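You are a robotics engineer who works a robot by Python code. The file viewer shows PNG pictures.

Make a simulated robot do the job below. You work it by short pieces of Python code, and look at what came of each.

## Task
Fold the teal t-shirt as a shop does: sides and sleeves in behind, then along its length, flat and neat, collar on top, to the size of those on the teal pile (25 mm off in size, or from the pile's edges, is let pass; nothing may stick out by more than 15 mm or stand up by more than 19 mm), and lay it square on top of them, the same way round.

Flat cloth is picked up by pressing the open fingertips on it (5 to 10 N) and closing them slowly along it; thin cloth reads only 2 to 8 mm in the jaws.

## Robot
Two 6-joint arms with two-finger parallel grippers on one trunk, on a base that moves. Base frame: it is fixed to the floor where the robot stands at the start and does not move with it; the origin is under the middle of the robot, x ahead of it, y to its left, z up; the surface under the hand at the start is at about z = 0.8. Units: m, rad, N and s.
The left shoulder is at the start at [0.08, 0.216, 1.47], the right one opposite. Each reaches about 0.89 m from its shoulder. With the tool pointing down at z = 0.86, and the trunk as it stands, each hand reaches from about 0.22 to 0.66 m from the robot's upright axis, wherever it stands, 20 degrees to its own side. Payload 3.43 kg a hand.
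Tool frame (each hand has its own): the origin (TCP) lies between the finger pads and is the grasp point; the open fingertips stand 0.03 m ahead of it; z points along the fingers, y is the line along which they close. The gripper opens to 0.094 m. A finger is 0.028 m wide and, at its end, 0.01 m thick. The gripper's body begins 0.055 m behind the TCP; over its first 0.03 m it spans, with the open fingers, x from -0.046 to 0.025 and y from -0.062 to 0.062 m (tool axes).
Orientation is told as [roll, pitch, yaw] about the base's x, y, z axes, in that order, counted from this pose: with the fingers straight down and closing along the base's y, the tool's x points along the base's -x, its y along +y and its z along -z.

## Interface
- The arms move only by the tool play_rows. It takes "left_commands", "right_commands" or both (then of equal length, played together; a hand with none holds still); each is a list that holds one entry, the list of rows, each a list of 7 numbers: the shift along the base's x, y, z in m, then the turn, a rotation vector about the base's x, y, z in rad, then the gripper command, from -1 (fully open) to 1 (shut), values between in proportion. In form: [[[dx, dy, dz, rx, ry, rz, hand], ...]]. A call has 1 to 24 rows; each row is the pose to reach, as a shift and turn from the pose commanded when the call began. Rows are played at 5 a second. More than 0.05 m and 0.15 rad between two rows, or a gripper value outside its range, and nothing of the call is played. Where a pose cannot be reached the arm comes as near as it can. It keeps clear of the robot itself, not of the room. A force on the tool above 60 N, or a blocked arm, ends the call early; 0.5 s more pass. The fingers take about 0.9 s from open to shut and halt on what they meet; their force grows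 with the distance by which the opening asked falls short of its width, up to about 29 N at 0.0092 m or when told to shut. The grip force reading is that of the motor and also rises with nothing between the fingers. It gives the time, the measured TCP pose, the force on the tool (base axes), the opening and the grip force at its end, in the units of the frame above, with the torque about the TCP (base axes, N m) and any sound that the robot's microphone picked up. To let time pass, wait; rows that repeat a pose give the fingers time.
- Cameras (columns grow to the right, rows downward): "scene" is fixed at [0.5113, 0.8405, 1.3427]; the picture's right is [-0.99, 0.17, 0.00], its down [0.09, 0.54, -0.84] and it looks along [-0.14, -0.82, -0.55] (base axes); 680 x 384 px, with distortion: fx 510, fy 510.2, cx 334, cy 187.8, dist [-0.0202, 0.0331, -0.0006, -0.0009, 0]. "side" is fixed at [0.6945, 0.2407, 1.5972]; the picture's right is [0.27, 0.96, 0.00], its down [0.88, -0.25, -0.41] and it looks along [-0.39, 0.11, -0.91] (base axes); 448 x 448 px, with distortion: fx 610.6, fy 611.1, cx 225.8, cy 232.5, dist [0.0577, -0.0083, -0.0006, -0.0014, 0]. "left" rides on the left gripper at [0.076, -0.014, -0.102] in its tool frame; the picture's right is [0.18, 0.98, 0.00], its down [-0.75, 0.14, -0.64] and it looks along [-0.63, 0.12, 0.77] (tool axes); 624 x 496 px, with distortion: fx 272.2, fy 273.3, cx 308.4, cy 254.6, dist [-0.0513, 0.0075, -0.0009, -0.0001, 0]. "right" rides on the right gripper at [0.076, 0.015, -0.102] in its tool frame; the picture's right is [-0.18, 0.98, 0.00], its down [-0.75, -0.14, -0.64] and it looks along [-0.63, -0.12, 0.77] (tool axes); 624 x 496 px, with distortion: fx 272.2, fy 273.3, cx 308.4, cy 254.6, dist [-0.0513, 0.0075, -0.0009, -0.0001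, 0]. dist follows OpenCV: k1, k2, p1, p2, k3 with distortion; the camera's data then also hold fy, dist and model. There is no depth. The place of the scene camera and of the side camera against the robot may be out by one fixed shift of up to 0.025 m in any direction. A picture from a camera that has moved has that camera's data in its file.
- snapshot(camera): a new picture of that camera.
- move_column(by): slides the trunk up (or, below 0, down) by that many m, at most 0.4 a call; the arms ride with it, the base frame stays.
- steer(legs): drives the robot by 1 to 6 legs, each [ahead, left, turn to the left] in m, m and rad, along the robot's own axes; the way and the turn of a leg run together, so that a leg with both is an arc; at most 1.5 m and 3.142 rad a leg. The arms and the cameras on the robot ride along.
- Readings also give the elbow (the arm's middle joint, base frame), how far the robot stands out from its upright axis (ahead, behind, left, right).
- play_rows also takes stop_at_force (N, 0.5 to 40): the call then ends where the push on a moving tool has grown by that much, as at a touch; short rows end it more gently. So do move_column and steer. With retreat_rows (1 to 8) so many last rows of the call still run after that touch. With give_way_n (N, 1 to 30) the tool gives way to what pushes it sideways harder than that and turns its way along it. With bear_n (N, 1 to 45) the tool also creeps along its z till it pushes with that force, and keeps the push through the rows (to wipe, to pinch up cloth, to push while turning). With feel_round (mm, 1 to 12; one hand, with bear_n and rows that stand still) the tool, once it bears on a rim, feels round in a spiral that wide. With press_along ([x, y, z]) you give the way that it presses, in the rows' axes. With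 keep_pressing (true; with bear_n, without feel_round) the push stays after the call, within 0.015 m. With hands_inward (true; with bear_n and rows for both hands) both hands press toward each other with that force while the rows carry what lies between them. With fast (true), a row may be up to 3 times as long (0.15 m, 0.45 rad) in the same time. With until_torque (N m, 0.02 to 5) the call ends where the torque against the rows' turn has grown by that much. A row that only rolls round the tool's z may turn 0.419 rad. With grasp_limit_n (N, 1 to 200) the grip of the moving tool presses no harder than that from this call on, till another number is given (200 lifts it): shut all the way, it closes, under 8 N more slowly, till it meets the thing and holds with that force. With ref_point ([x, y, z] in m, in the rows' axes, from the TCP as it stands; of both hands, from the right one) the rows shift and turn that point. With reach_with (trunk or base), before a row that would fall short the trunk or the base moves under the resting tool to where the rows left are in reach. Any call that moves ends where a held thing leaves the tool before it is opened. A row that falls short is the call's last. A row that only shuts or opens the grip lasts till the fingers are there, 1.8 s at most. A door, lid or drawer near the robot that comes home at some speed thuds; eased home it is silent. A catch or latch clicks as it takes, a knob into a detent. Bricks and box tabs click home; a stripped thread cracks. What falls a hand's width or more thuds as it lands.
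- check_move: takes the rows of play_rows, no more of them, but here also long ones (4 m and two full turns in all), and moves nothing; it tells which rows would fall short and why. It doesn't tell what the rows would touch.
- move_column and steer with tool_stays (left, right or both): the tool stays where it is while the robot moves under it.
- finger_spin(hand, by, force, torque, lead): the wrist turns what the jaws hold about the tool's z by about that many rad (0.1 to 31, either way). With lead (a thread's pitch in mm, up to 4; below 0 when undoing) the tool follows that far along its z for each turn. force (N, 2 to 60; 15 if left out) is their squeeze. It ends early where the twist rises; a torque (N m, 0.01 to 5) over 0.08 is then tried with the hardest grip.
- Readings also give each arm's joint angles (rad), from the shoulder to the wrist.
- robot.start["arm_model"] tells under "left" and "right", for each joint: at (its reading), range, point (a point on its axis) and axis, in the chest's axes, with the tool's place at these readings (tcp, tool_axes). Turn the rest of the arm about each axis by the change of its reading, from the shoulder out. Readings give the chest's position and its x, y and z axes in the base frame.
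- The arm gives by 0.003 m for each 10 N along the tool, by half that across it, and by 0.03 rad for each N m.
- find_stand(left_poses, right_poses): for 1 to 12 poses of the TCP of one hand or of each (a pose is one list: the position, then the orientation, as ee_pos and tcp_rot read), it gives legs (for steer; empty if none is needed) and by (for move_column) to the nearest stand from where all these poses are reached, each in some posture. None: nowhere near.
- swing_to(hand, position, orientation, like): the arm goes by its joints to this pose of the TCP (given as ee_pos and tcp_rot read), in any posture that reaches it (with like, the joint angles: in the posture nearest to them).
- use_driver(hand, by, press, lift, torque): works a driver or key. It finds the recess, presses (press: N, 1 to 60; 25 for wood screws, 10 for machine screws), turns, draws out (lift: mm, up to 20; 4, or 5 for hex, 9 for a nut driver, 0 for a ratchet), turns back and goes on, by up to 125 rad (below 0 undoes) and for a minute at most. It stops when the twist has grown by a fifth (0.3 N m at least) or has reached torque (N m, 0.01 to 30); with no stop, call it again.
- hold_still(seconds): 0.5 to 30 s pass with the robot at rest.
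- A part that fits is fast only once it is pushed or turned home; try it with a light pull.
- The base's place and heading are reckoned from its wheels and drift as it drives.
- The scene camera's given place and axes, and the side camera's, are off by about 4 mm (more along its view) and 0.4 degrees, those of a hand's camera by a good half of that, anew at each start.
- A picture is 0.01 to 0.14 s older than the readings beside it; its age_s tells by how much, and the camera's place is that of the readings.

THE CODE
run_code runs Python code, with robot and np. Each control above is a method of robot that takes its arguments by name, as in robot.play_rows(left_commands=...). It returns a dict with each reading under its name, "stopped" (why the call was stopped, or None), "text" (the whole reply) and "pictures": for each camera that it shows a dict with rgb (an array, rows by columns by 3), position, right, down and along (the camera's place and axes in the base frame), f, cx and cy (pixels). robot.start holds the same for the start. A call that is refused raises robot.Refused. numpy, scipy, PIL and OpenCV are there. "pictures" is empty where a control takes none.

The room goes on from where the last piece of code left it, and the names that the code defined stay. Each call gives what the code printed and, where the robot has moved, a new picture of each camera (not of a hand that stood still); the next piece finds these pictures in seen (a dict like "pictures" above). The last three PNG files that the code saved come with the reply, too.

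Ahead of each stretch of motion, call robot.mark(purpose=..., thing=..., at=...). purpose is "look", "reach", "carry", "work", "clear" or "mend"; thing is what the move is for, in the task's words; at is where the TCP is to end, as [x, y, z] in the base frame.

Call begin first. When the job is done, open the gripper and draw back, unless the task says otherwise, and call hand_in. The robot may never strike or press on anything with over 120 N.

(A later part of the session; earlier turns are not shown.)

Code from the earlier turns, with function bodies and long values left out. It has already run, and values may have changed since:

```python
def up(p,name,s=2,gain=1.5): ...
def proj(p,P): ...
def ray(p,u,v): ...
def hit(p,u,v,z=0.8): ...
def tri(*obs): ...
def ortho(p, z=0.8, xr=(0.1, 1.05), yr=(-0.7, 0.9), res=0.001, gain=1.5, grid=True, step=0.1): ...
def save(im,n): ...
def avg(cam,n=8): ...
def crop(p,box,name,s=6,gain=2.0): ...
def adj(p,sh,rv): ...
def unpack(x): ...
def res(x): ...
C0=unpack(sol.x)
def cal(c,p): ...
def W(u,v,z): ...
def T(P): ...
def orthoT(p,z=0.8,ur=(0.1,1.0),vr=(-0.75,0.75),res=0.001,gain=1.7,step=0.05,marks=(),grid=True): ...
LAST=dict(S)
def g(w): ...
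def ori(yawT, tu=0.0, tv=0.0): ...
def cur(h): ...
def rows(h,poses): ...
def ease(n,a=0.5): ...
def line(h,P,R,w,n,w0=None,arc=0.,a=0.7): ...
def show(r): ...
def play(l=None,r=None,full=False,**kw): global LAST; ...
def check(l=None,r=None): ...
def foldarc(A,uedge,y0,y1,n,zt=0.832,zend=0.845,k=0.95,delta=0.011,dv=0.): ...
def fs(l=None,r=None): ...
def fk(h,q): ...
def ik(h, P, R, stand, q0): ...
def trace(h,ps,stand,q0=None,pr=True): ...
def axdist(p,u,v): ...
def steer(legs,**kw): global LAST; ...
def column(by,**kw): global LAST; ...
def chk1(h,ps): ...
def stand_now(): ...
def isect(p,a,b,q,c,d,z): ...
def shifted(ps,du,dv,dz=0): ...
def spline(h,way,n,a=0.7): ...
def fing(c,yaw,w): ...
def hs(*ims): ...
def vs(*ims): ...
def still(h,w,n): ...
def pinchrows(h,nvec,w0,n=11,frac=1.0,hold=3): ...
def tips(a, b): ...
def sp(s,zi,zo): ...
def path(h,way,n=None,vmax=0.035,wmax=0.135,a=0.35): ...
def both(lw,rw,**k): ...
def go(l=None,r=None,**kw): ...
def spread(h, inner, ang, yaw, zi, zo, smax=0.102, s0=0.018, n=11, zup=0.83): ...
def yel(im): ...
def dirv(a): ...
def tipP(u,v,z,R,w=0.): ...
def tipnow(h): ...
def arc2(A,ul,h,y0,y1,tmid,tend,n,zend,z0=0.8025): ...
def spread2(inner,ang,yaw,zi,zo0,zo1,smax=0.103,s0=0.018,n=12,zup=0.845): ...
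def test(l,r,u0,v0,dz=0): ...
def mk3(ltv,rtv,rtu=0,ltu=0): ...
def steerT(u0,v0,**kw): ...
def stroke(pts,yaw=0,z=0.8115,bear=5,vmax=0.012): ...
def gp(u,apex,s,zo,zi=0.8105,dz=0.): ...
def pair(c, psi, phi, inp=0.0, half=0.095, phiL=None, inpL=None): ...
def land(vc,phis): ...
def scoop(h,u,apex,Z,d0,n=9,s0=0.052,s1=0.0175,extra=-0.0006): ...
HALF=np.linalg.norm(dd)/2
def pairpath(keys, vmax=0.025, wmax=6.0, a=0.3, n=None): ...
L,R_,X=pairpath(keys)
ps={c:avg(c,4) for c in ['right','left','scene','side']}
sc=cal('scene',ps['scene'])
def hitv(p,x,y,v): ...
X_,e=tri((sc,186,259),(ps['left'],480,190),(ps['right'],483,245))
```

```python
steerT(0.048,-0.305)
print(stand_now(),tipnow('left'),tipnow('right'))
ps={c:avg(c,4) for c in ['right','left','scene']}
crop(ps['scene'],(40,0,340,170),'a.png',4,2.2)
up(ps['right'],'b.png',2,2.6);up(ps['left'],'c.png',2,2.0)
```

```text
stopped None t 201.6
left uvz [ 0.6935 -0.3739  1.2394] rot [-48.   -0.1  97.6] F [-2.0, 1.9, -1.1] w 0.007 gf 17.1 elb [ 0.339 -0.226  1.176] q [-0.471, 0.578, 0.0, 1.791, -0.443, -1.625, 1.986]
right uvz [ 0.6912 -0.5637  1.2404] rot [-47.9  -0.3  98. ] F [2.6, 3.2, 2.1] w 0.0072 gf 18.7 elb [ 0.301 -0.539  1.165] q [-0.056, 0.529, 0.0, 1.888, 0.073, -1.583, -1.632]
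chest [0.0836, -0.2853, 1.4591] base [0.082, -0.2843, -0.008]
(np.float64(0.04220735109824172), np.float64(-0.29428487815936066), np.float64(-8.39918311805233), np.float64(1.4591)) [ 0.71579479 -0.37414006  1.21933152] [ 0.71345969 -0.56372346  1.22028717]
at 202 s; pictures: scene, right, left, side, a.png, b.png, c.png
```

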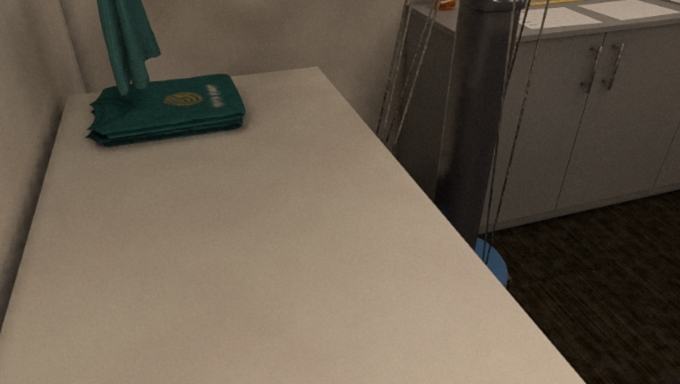

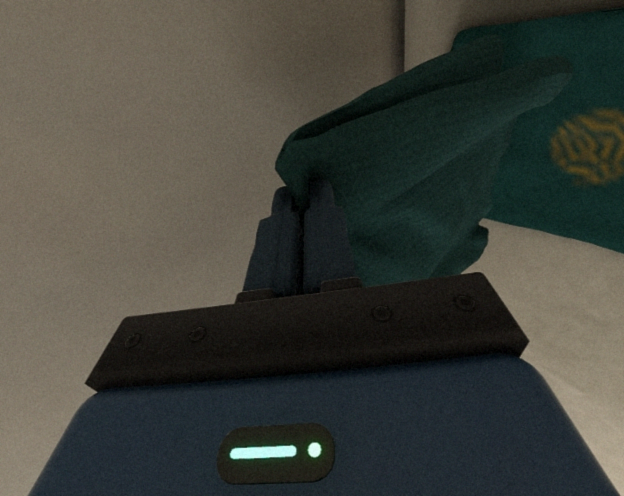

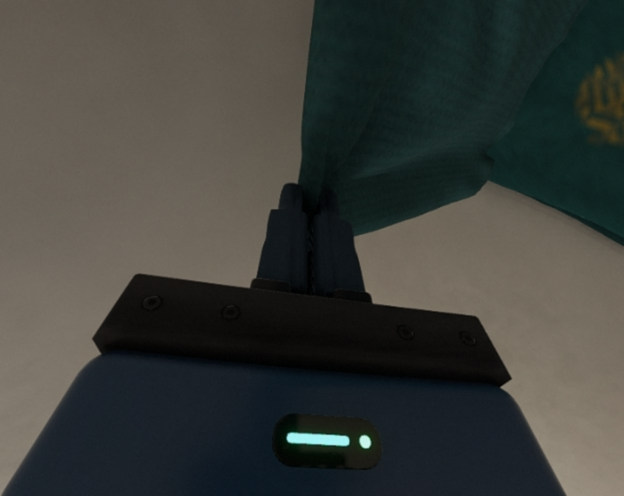

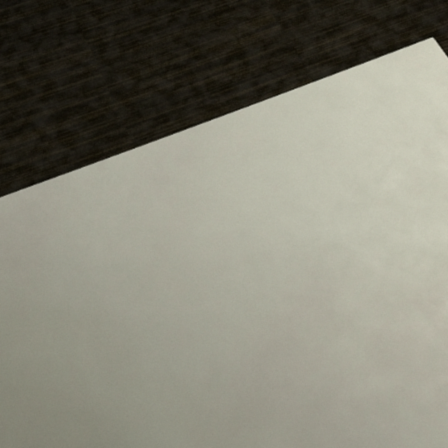

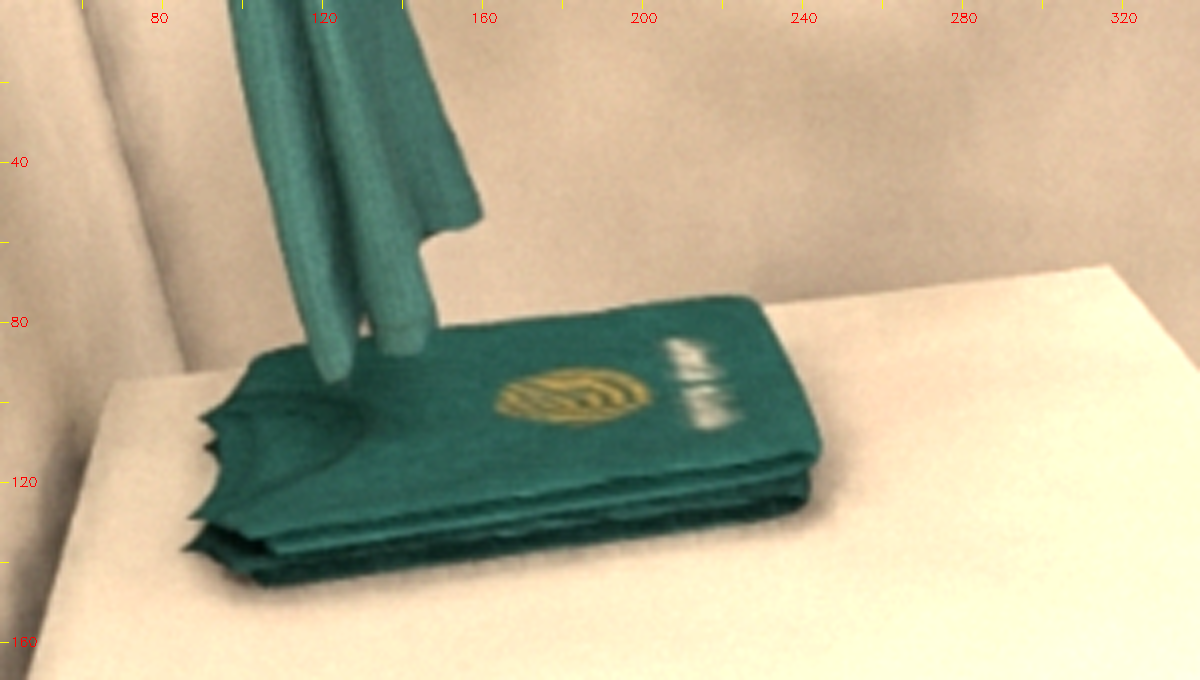

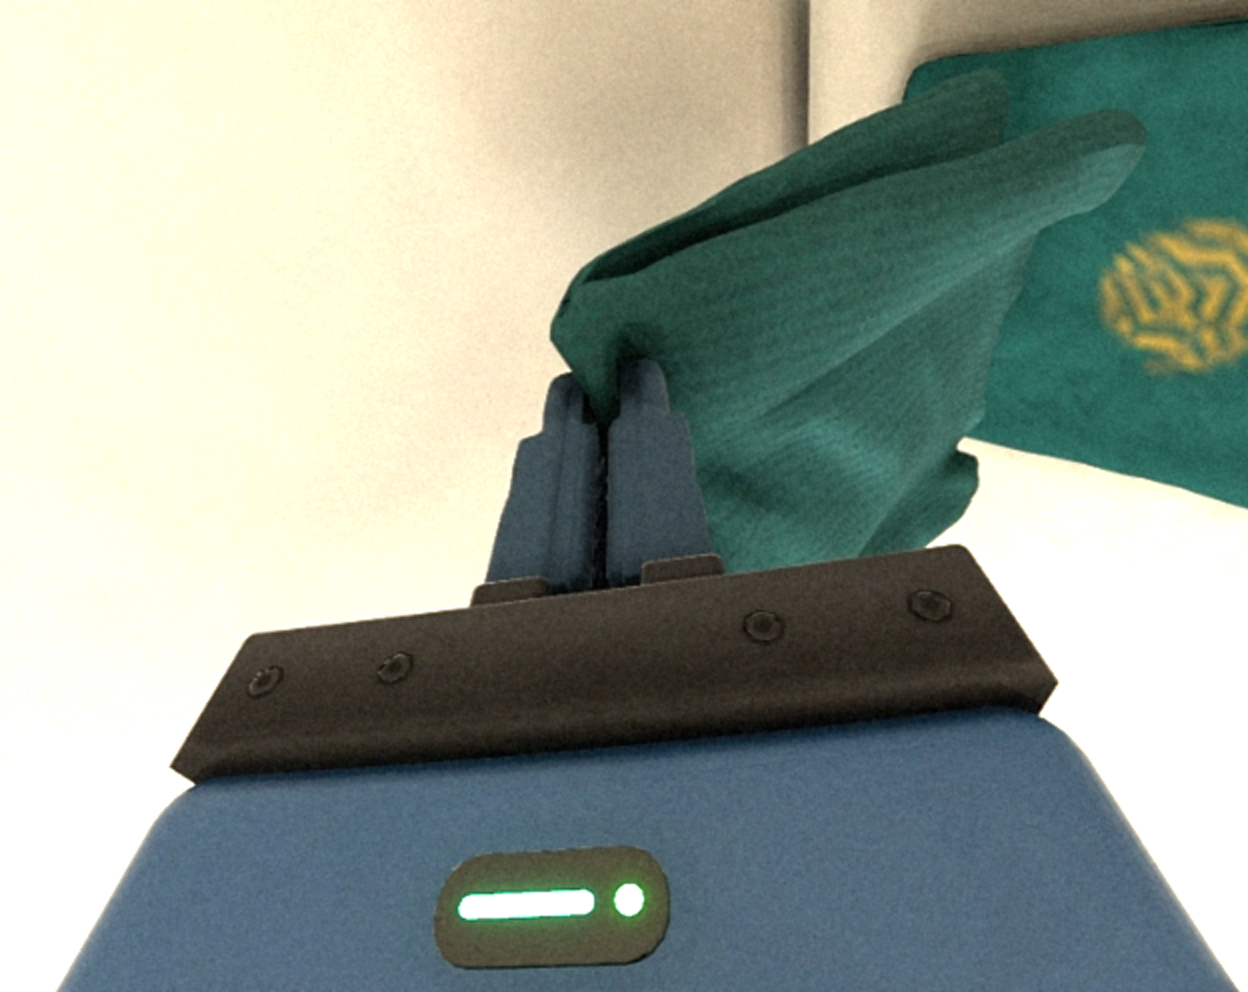

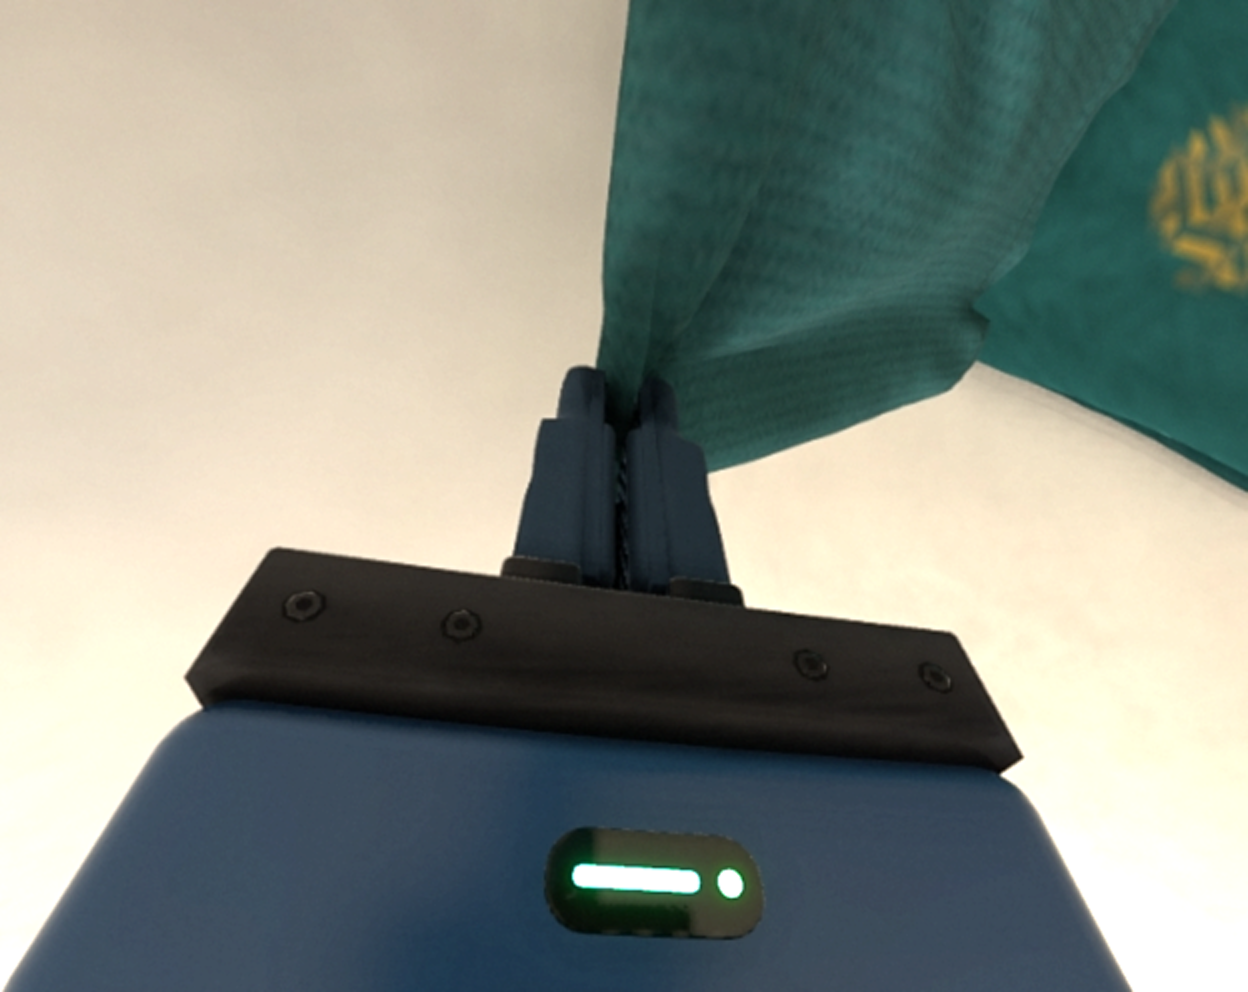

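```python
ur,vr=(0.55,0.95),(-0.70,-0.28)
sc=cal('scene',ps['scene'])
save(hs(orthoT(ps['right'],0.83,ur,vr,0.001,3.0,0.04),orthoT(ps['left'],0.83,ur,vr,0.001,2.4,0.04),orthoT(C0['scene'],0.83,ur,vr,0.001,2.2,0.04)),'a.png')
for nm,px in [('right edge a',(470,28)),('right edge b',(540,19)),('right edge c',(610,11)),('shoulder R',(456,36)),('left edge a',(490,220)),('left edge b',(550,233)),('left edge c',(615,252)),('logo far',(550,150))]:
    print(nm,np.round(T(hit(ps['right'],*px,0.828)),3))
for nm,px in [('left edge a',(495,183)),('left edge b',(560,210)),('left edge c',(615,235)),('logo far',(575,100))]:
    print('L',nm,np.round(T(hit(ps['left'],*px,0.828)),3))
print(np.round(T(hit(sc,163.5,100.5,0.83)),3))
print(T(tri((sc,163.5,100.5),(ps['right'],550,150),(ps['left'],575,100))[0]))
print('wall base',np.round(T(hit(ps['right'],404,40,0.8)),3))
for o in ([(sc,157,55),(ps['right'],569,66)],[(sc,141,87),(ps['left'],478,191)]):
    X_,e=tri(*o);print(np.round(T(X_),3),e)
print(np.round(hitv(sc,123,94,-0.343),3))
```

```text
right edge a [ 0.805 -0.606  0.828]
right edge b [ 0.725 -0.606  0.828]
right edge c [ 0.664 -0.605  0.828]
shoulder R [ 0.823 -0.599  0.828]
left edge a [ 0.724 -0.324  0.828]
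left edge b [ 0.636 -0.332  0.828]
left edge c [ 0.557 -0.331  0.828]
logo far [ 0.674 -0.458  0.828]
L left edge a [ 0.702 -0.325  0.828]
L left edge b [ 0.611 -0.329  0.828]
L left edge c [ 0.545 -0.33   0.828]
L logo far [ 0.674 -0.451  0.828]
[ 0.679 -0.477  0.83 ]
[ 0.67487722 -0.4558177   0.83604458]
wall base [ 0.924 -0.6    0.8  ]
[ 0.672 -0.572  0.913] [np.float64(0.003201862966221757), np.float64(0.0032018629662219525)]
[ 0.707 -0.332  0.925] [np.float64(0.006795154089242387), np.float64(0.006795154089242406)]
[ 0.753 -0.343  0.911]
at 202 s; pictures: a.png
```

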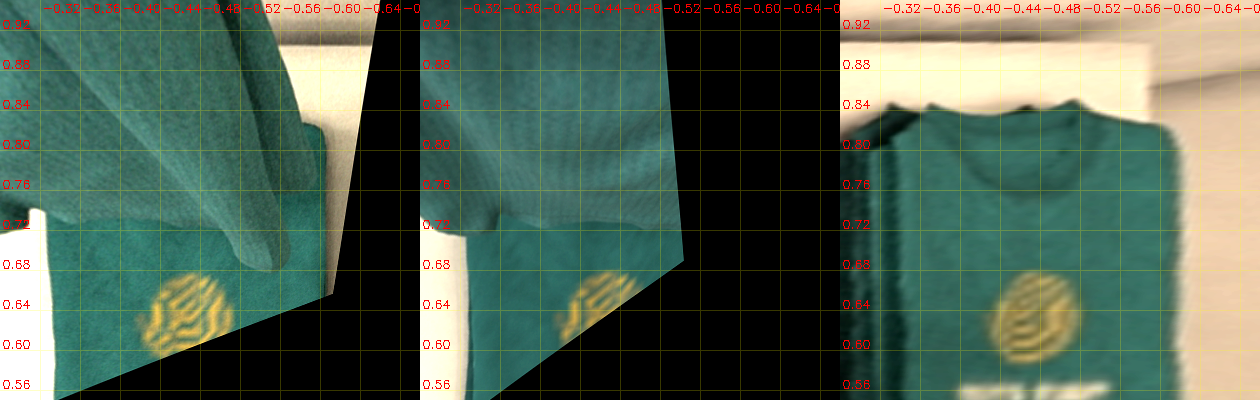

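```python
tl,tr=tipnow('left'),tipnow('right');c0=(tl+tr)/2;dd=(tl-tr)[:2];psi0=np.degrees(np.arctan2(dd[1],dd[0]));print(c0,psi0,np.linalg.norm(dd)/2,HALF)
VC=-0.468
k1=[(*c0,psi0,48,0),(0.80,VC,1.214,90,52,0),(0.86,VC,1.197,90,56,0),(0.88,VC,1.168,90,57,0)]
L1,R1,X1=pairpath(k1,vmax=0.022,a=0.6);print(len(L1));check(L1,R1)
k2=[(0.88,VC,1.168,90,57,0),(0.85,VC,1.143,90,56,0),(0.79,VC,1.124,90,54,0),(0.72,VC,1.086,90,52,0),(0.64,VC,1.015,90,50,0),(0.57,VC,0.93,90,50,0),(0.512,VC,0.853,90,52,0)]
pp=[pair(k[:3],*k[3:],half=HALF) for k in k2];check([p[0] for p in pp],[p[1] for p in pp])
```

```text
[ 0.71462724 -0.46893176  1.21980934] 89.29432445084986 0.09479888672571514 0.09527607379509623
12
every row is in reach
every row is in reach
at 202 s; pictures: scene, side
```

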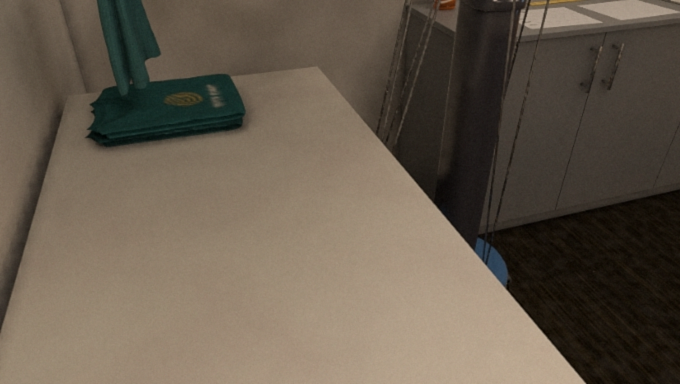

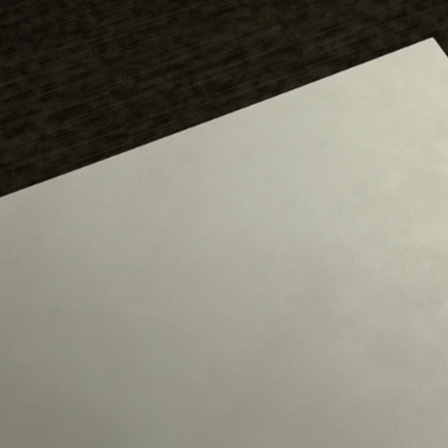

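```python
go(L1,R1)
print(tipnow('left'),tipnow('right'))
ps={c:avg(c,3) for c in ['scene','right','left']}
crop(ps['scene'],(20,0,280,170),'a.png',5,2.2)
save(np.clip(hs(ps['left']['rgb']*2.4,ps['right']['rgb']*3.0),0,255).astype(np.uint8),'c.png')
```

```text
stopped None t 205.1
left uvz [ 0.8546 -0.371   1.1842] rot [-56.7   0.1  98.1] F [-2.8, 1.2, 0.0] w 0.007 gf 16.6 elb [ 0.405 -0.225  1.232] q [-0.332, 0.796, 0.0, 1.094, -0.476, -1.012, 2.121]
right uvz [ 0.8549 -0.562   1.1847] rot [-56.7   0.3  98.3] F [1.7, 2.1, -1.2] w 0.0072 gf 17.8 elb [ 0.371 -0.538  1.231] q [-0.08, 0.792, 0.0, 1.103, 0.077, -0.908, -1.663]
chest [0.0834, -0.2838, 1.4591] base [0.0819, -0.2841, -0.008]
[ 0.8797288  -0.37108796  1.16773934] [ 0.87999199 -0.56201264  1.16823951]
at 205 s; pictures: scene, right, left, side, a.png, c.png
```

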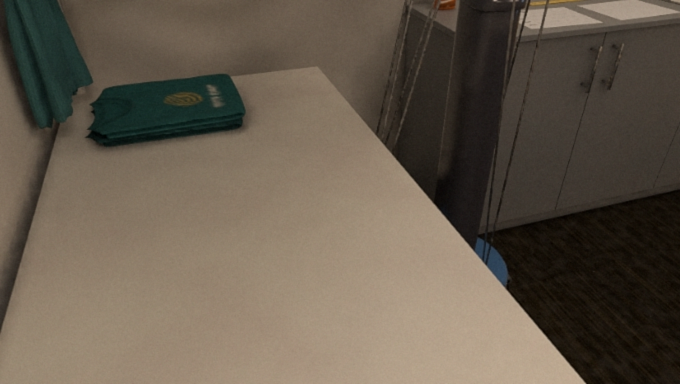

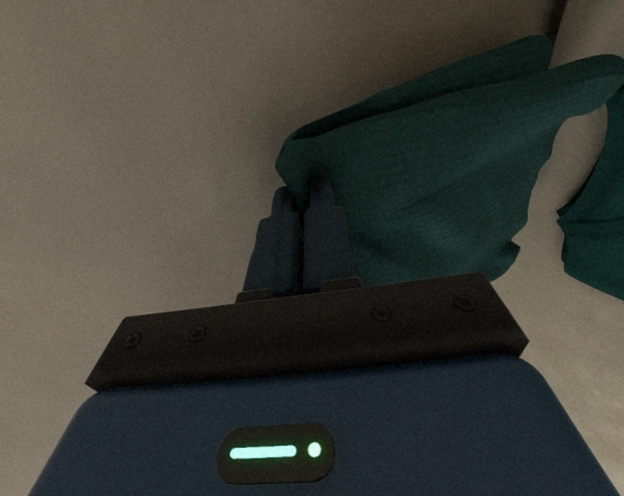

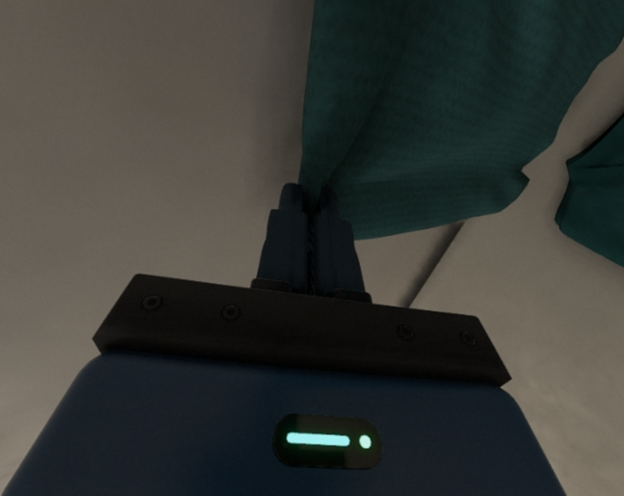

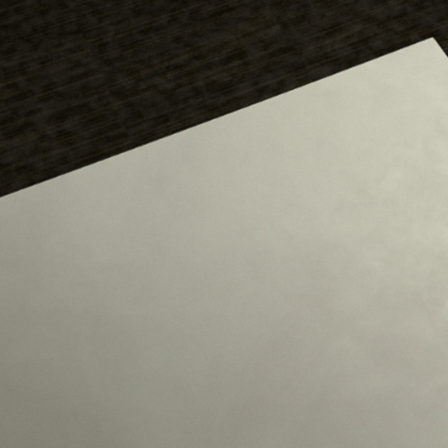

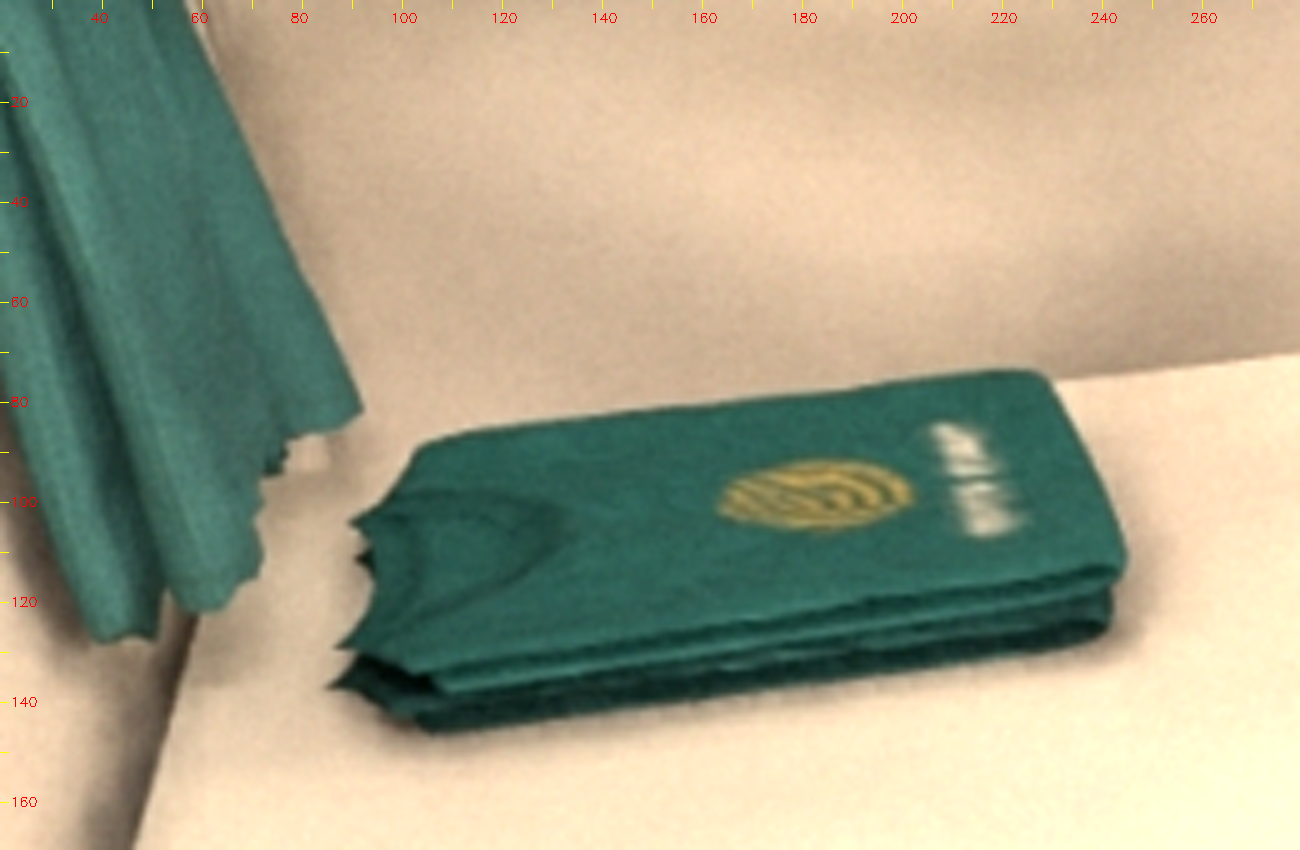

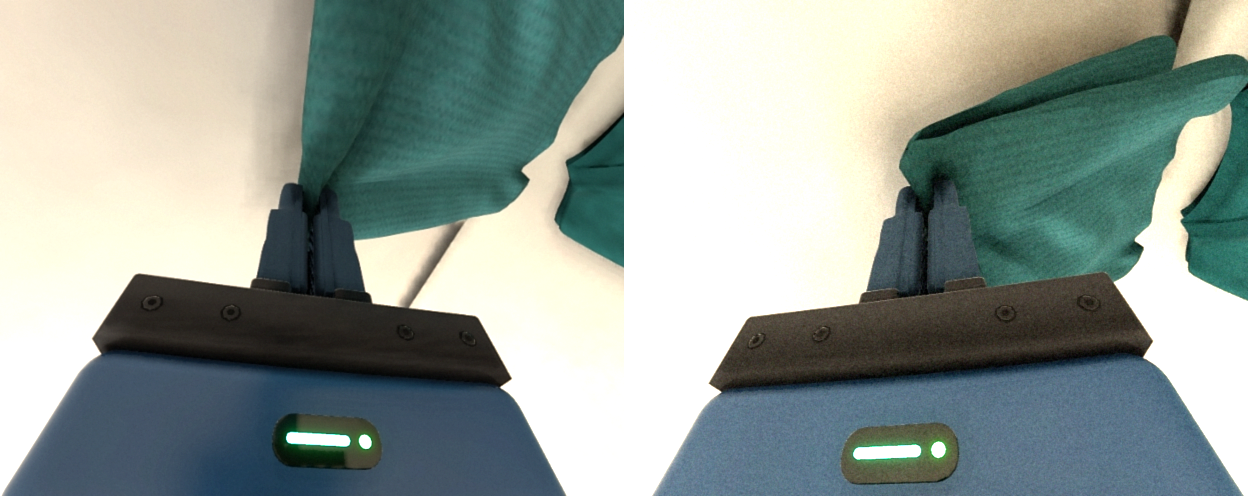

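```python
sc=cal('scene',ps['scene'])
for nm,px,v in [('C left shoulder',(41,128),-0.348),('C left tip',(50,127),-0.40),('T left hem',(60,122),-0.345),('T left hem2',(71,114),-0.385),('T right hem',(91,82),-0.582),('T right hem2',(84,86),-0.55),('C right tip',(74,94),-0.55)]:
    print(nm,np.round(hitv(sc,*px,v),3))
for nm,px in [('pile tip L',(567,163)),('pile sh L',(556,220))]: print(nm,np.round(T(hit(ps['left'],*px,0.827)),3))
for nm,px in [('pile tip L',(558,211)),('pile sh L',(565,268)),('neck',(605,150))]: print(nm,np.round(T(hit(ps['right'],*px,0.827)),3))
for nm,px in [('T right hem',(621,68)),('T mid hem',(535,175)),('T left',(519,247)),('C right sh',(545,38))]: print(nm,np.round(T(hit(ps['right'],*px,0.862)),3))
for nm,px in [('T left',(528,180)),('T left2',(500,210)),('T mid',(580,95))]: print(nm,np.round(T(hit(ps['left'],*px,0.862)),3))
```

```text
C left shoulder [ 0.929 -0.348  0.856]
C left tip [ 0.924 -0.4    0.833]
T left hem [ 0.889 -0.345  0.865]
T left hem2 [ 0.872 -0.385  0.863]
T right hem [ 0.845 -0.582  0.859]
T right hem2 [ 0.858 -0.55   0.863]
C right tip [ 0.885 -0.55   0.846]
pile tip L [ 0.854 -0.392  0.827]
pile sh L [ 0.825 -0.332  0.827]
pile tip L [ 0.851 -0.409  0.827]
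pile sh L [ 0.816 -0.332  0.827]
neck [ 0.835 -0.492  0.827]
T right hem [ 0.843 -0.573  0.862]
T mid hem [ 0.88  -0.464  0.862]
T left [ 0.868 -0.36   0.862]
C right sh [ 0.909 -0.598  0.862]
T left [ 0.87  -0.366  0.862]
T left2 [ 0.876 -0.321  0.862]
T mid [ 0.876 -0.455  0.862]
at 205 s; pictures: none, as the robot has not moved
```

```python
tl,tr=tipnow('left'),tipnow('right');c0=(tl+tr)/2
k2=[(*c0,90,57,0),(0.846,VC,1.141,90,56,0),(0.785,VC,1.120,90,54,0),(0.72,VC,1.082,90,52,0)]
L2,R2,X2=pairpath(k2,vmax=0.022,a=0.3);print(len(L2))
go(L2,R2)
print(tipnow('left'),tipnow('right'))
ps={c:avg(c,3) for c in ['scene','right','left']}
crop(ps['scene'],(20,0,280,170),'a.png',5,2.2)
save(np.clip(hs(ps['left']['rgb']*2.4,ps['right']['rgb']*3.0),0,255).astype(np.uint8),'c.png')
```

```text
10
stopped None t 208.3
left uvz [ 0.6959 -0.3731  1.1006] rot [-52.3   0.   98.3] F [-1.7, 1.0, 0.3] w 0.007 gf 17.1 elb [ 0.287 -0.191  1.135] q [-0.485, 0.372, 0.0, 1.604, -0.529, -1.222, 2.196]
right uvz [ 0.6966 -0.5629  1.1001] rot [-52.3   0.   98. ] F [3.6, 3.5, 1.1] w 0.0072 gf 18.5 elb [ 0.232 -0.532  1.125] q [-0.054, 0.307, 0.0, 1.7, 0.087, -1.098, -1.67]
chest [0.0834, -0.2837, 1.4591] base [0.0819, -0.2841, -0.008]
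[ 0.71968373 -0.37302559  1.08225877] [ 0.72031517 -0.56298426  1.08175877]
at 209 s; pictures: scene, right, left, side, a.png, c.png
```

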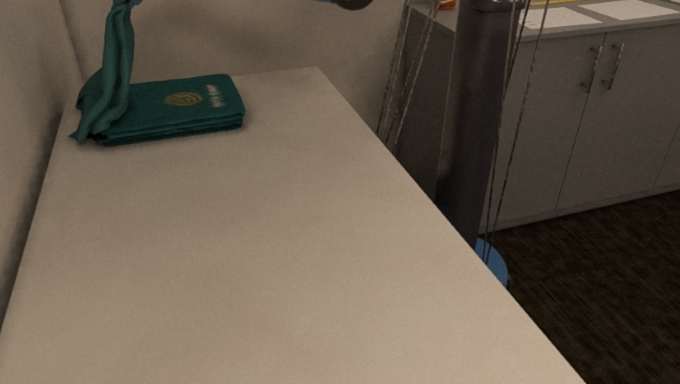

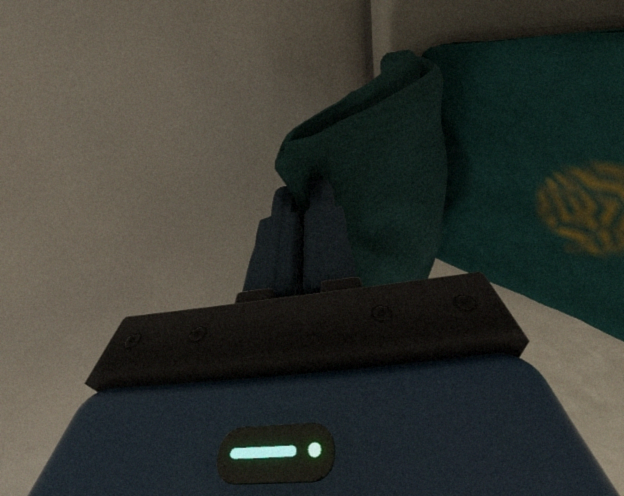

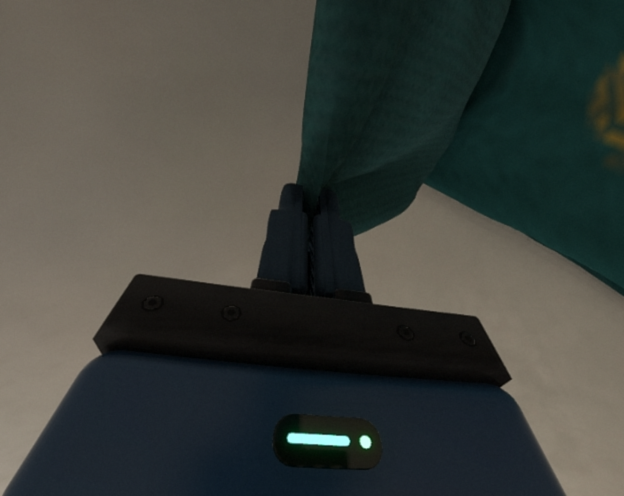

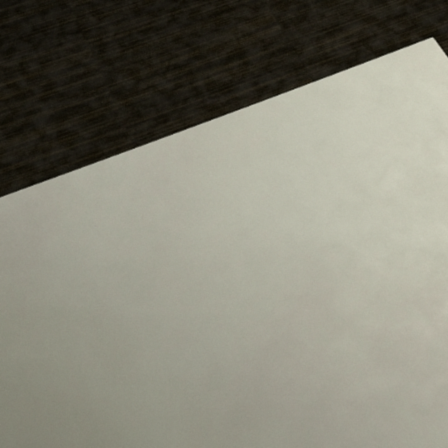

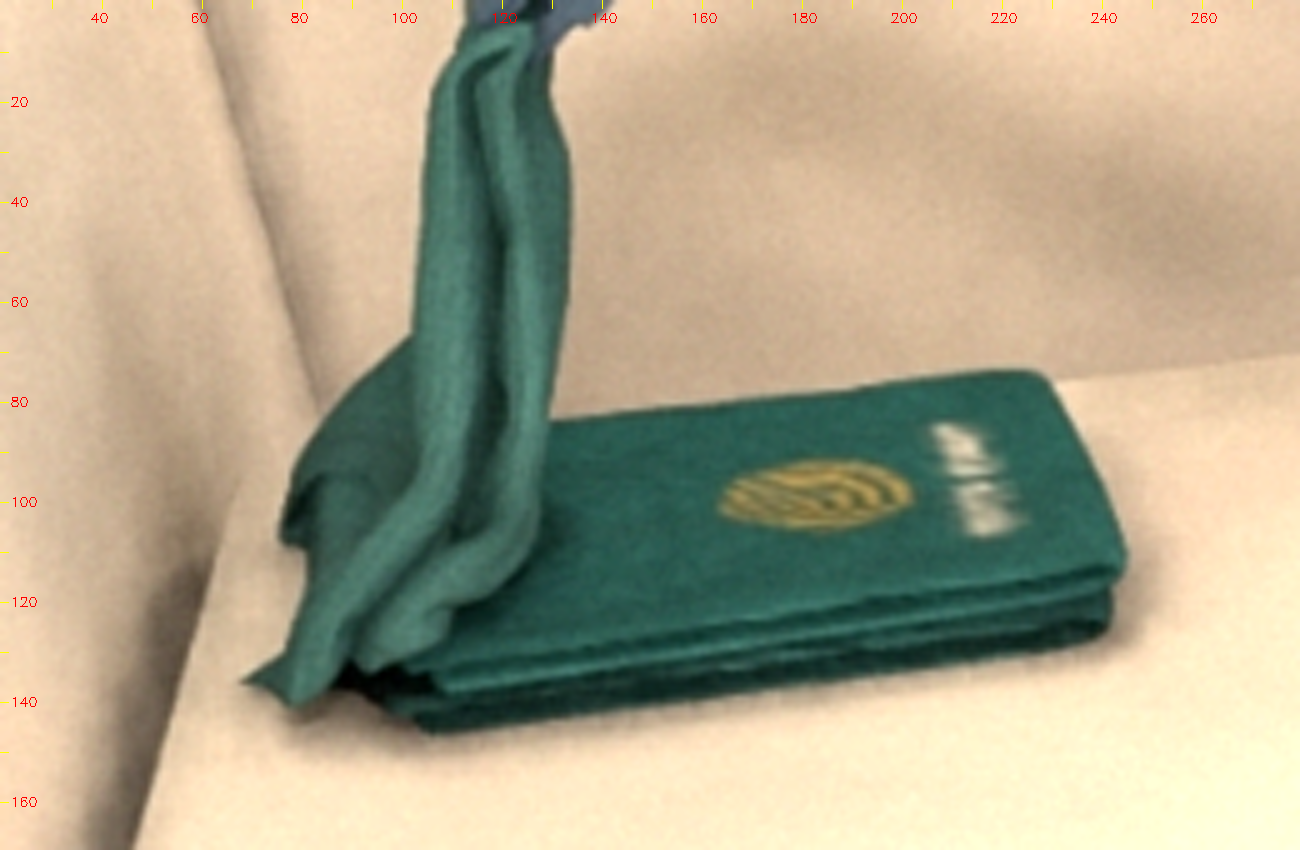

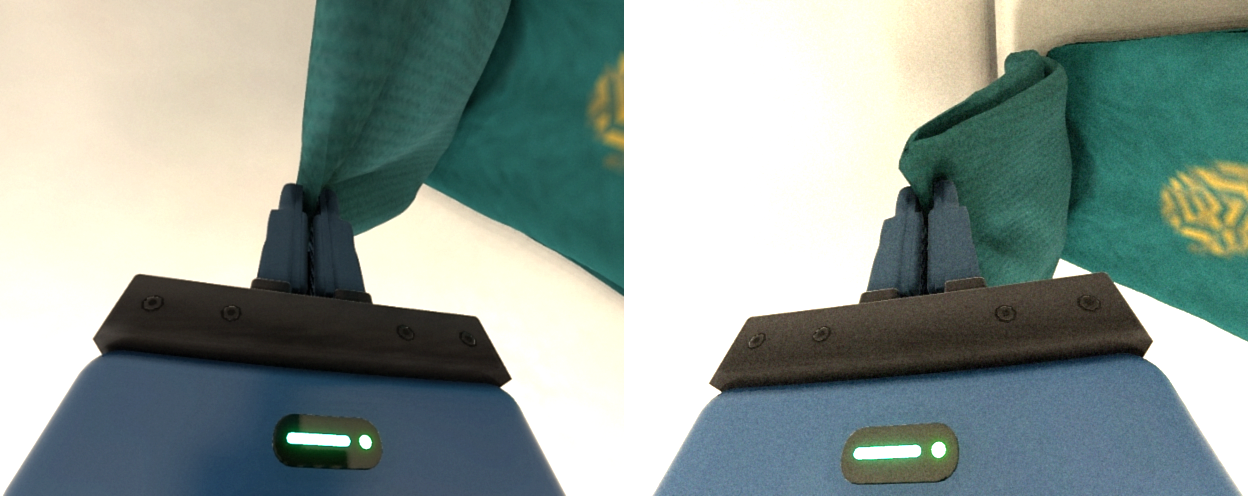

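```python
tl,tr=tipnow('left'),tipnow('right');c0=(tl+tr)/2
k3=[(*c0,90,52,0),(0.635,VC,1.024,90,51,0),(0.563,VC,0.94,90,52,0),(0.528,VC,0.878,90,54,0)]
L3,R3,X3=pairpath(k3,vmax=0.022,a=0.4);print(len(L3))
go(L3,R3)
print(tipnow('left'),tipnow('right'))
ps={c:avg(c,6) for c in ['scene','right','left']}
crop(ps['scene'],(50,20,290,160),'a.png',6,2.2)
save(np.clip(hs(ps['left']['rgb']*2.4,ps['right']['rgb']*3.0),0,255).astype(np.uint8),'c.png')
```

```text
16
stopped None t 212.4
left uvz [ 0.5034 -0.3725  0.8961] rot [-53.9   0.2  98. ] F [-1.7, 2.2, 0.1] w 0.007 gf 16.5 elb [ 0.167 -0.113  1.096] q [-0.836, -0.033, 0.0, 1.471, -0.909, -1.021, 2.89]
right uvz [ 0.5028 -0.5631  0.8959] rot [-53.9  -0.2  98. ] F [3.6, 2.3, 2.8] w 0.0072 gf 18.5 elb [ 0.033 -0.508  1.099] q [0.026, -0.255, 0.0, 1.681, 0.297, -0.511, -1.934]
chest [0.0829, -0.2837, 1.4591] base [0.0819, -0.2841, -0.008]
[ 0.5276145  -0.37266791  0.87843074] [ 0.52702968 -0.563095    0.87823067]
at 212 s; pictures: scene, right, left, side, a.png, c.png
```

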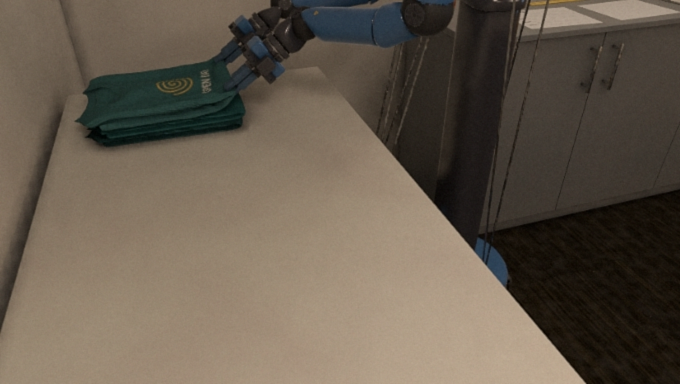

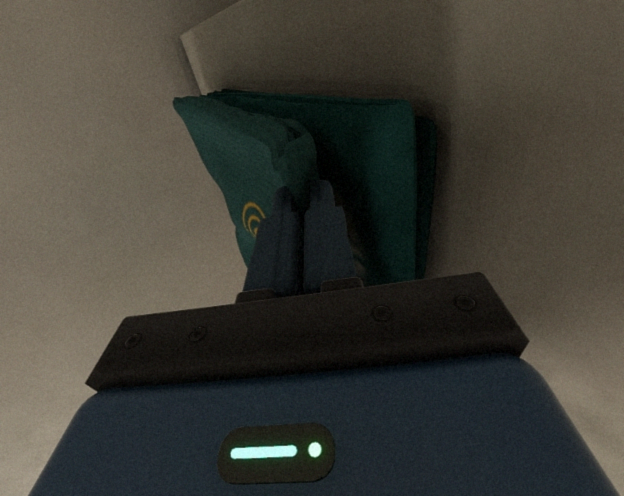

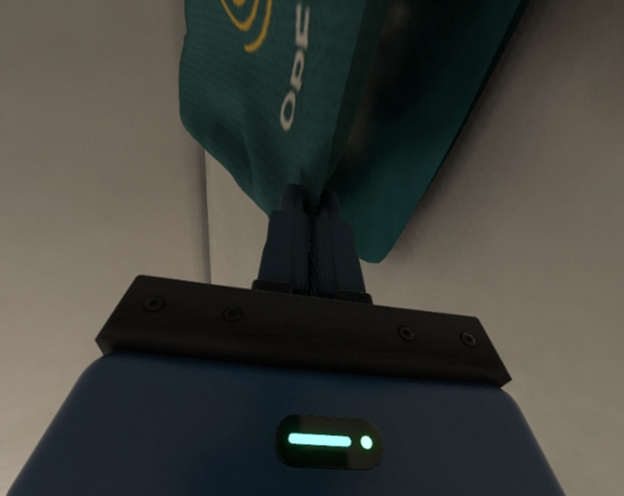

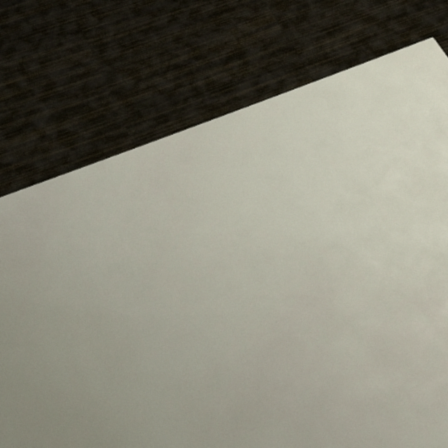

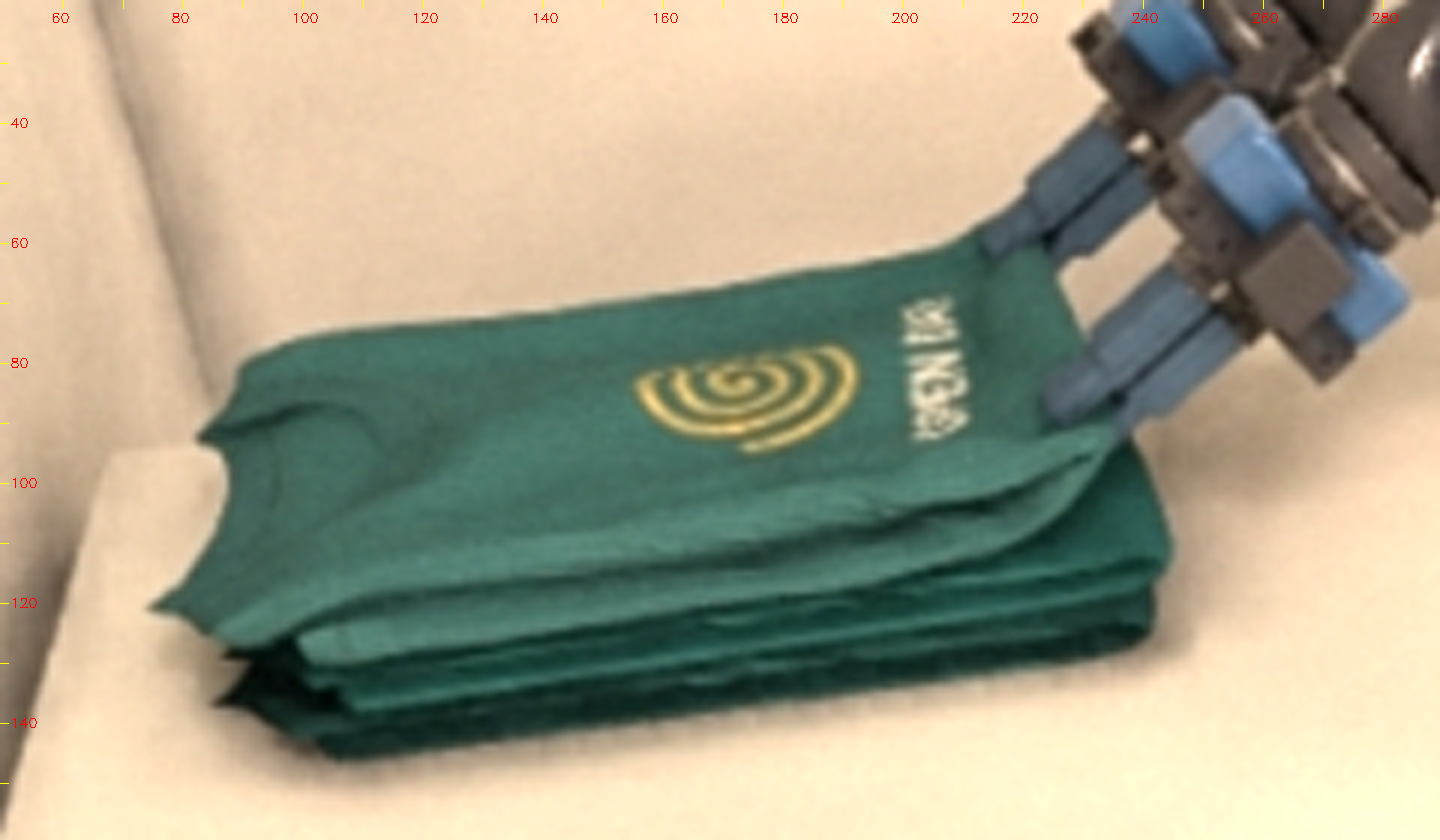

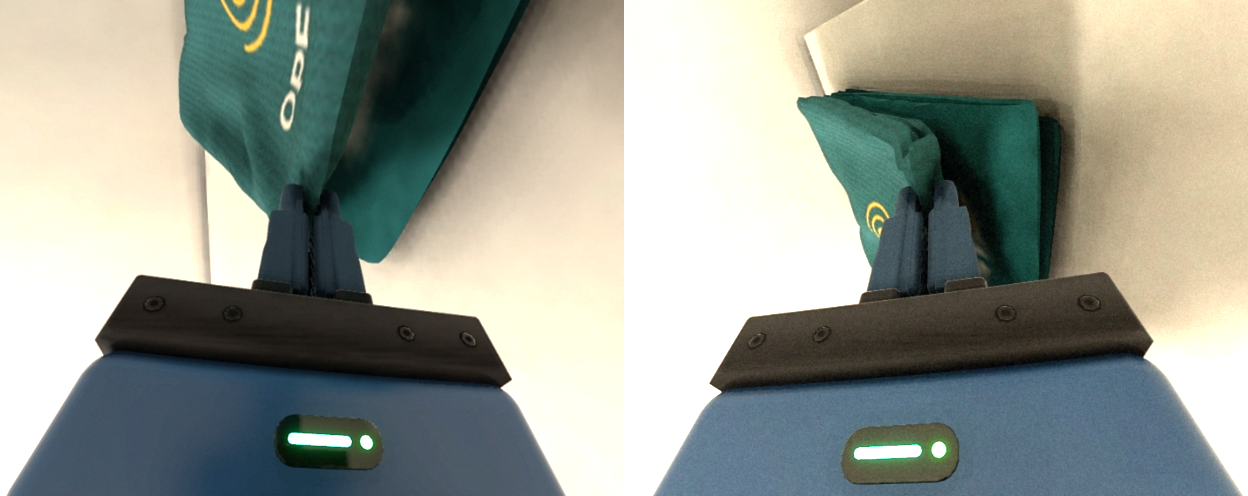

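```python
sc=cal('scene',ps['scene'])
for nm,px,v in [('my tip L',(74,121),-0.405),('my tip R',(82,93),-0.557),('my sh L',(90,128),-0.345),('my hem L',(100,129),-0.343),('pile tip L',(87,129),-0.41),('pile tip R',(89,104),-0.565),('pile sh L',(103,134),-0.34),('pile fold L',(244,112),-0.345)]:
    print(nm,np.round(hitv(sc,*px,v),3),np.round(T(hit(sc,*px,0.848 if nm[0]=='m' else 0.828)),3))
for nm,px,z in [('pile fold R top',(412,101),0.825),('pile fold mid',(416,200),0.825),('pile bottom fold R',(432,118),0.808),('pile bottom fold',(430,230),0.808),('pile edge R',(300,95),0.825)]: print(nm,np.round(T(hit(ps['right'],*px,z)),3))
for nm,px,z in [('pile fold L',(385,258),0.825),('pile fold mid',(470,105),0.825),('pile fold mid',(520,10),0.825),('pile L',(365,262),0.825)]: print(nm,np.round(T(hit(ps['left'],*px,z)),3))
print(T(tri((sc,82,93),(ps['right'],174,99))[0]))
print(LAST["left joints allow a turn about the tool's z of"])
crop(ps['right'],(160,70,450,290),'a.png',4,3.5)
```

```text
my tip L [ 0.874 -0.405  0.838] [ 0.869 -0.381  0.848]
my tip R [ 0.868 -0.557  0.843] [ 0.866 -0.544  0.848]
my sh L [ 0.836 -0.345  0.843] [ 0.833 -0.333  0.848]
my hem L [ 0.816 -0.343  0.838] [ 0.813 -0.321  0.848]
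pile tip L [ 0.854 -0.41   0.812] [ 0.847 -0.374  0.828]
pile tip R [ 0.861 -0.565  0.809] [ 0.853 -0.518  0.828]
pile sh L [ 0.813 -0.34   0.827] [ 0.812 -0.337  0.828]
pile fold L [ 0.502 -0.345  0.831] [ 0.501 -0.351  0.828]
pile fold R top [ 0.501 -0.606  0.825]
pile fold mid [ 0.496 -0.554  0.825]
pile bottom fold R [ 0.501 -0.593  0.808]
pile bottom fold [ 0.496 -0.523  0.808]
pile edge R [ 0.596 -0.606  0.825]
pile fold L [ 0.501 -0.339  0.825]
pile fold mid [ 0.495 -0.438  0.825]
pile fold mid [ 0.493 -0.472  0.825]
pile L [ 0.514 -0.325  0.825]
[ 0.87754646 -0.59987745  0.84085026]
[5.76, 0.0]
at 212 s; pictures: a.png
```

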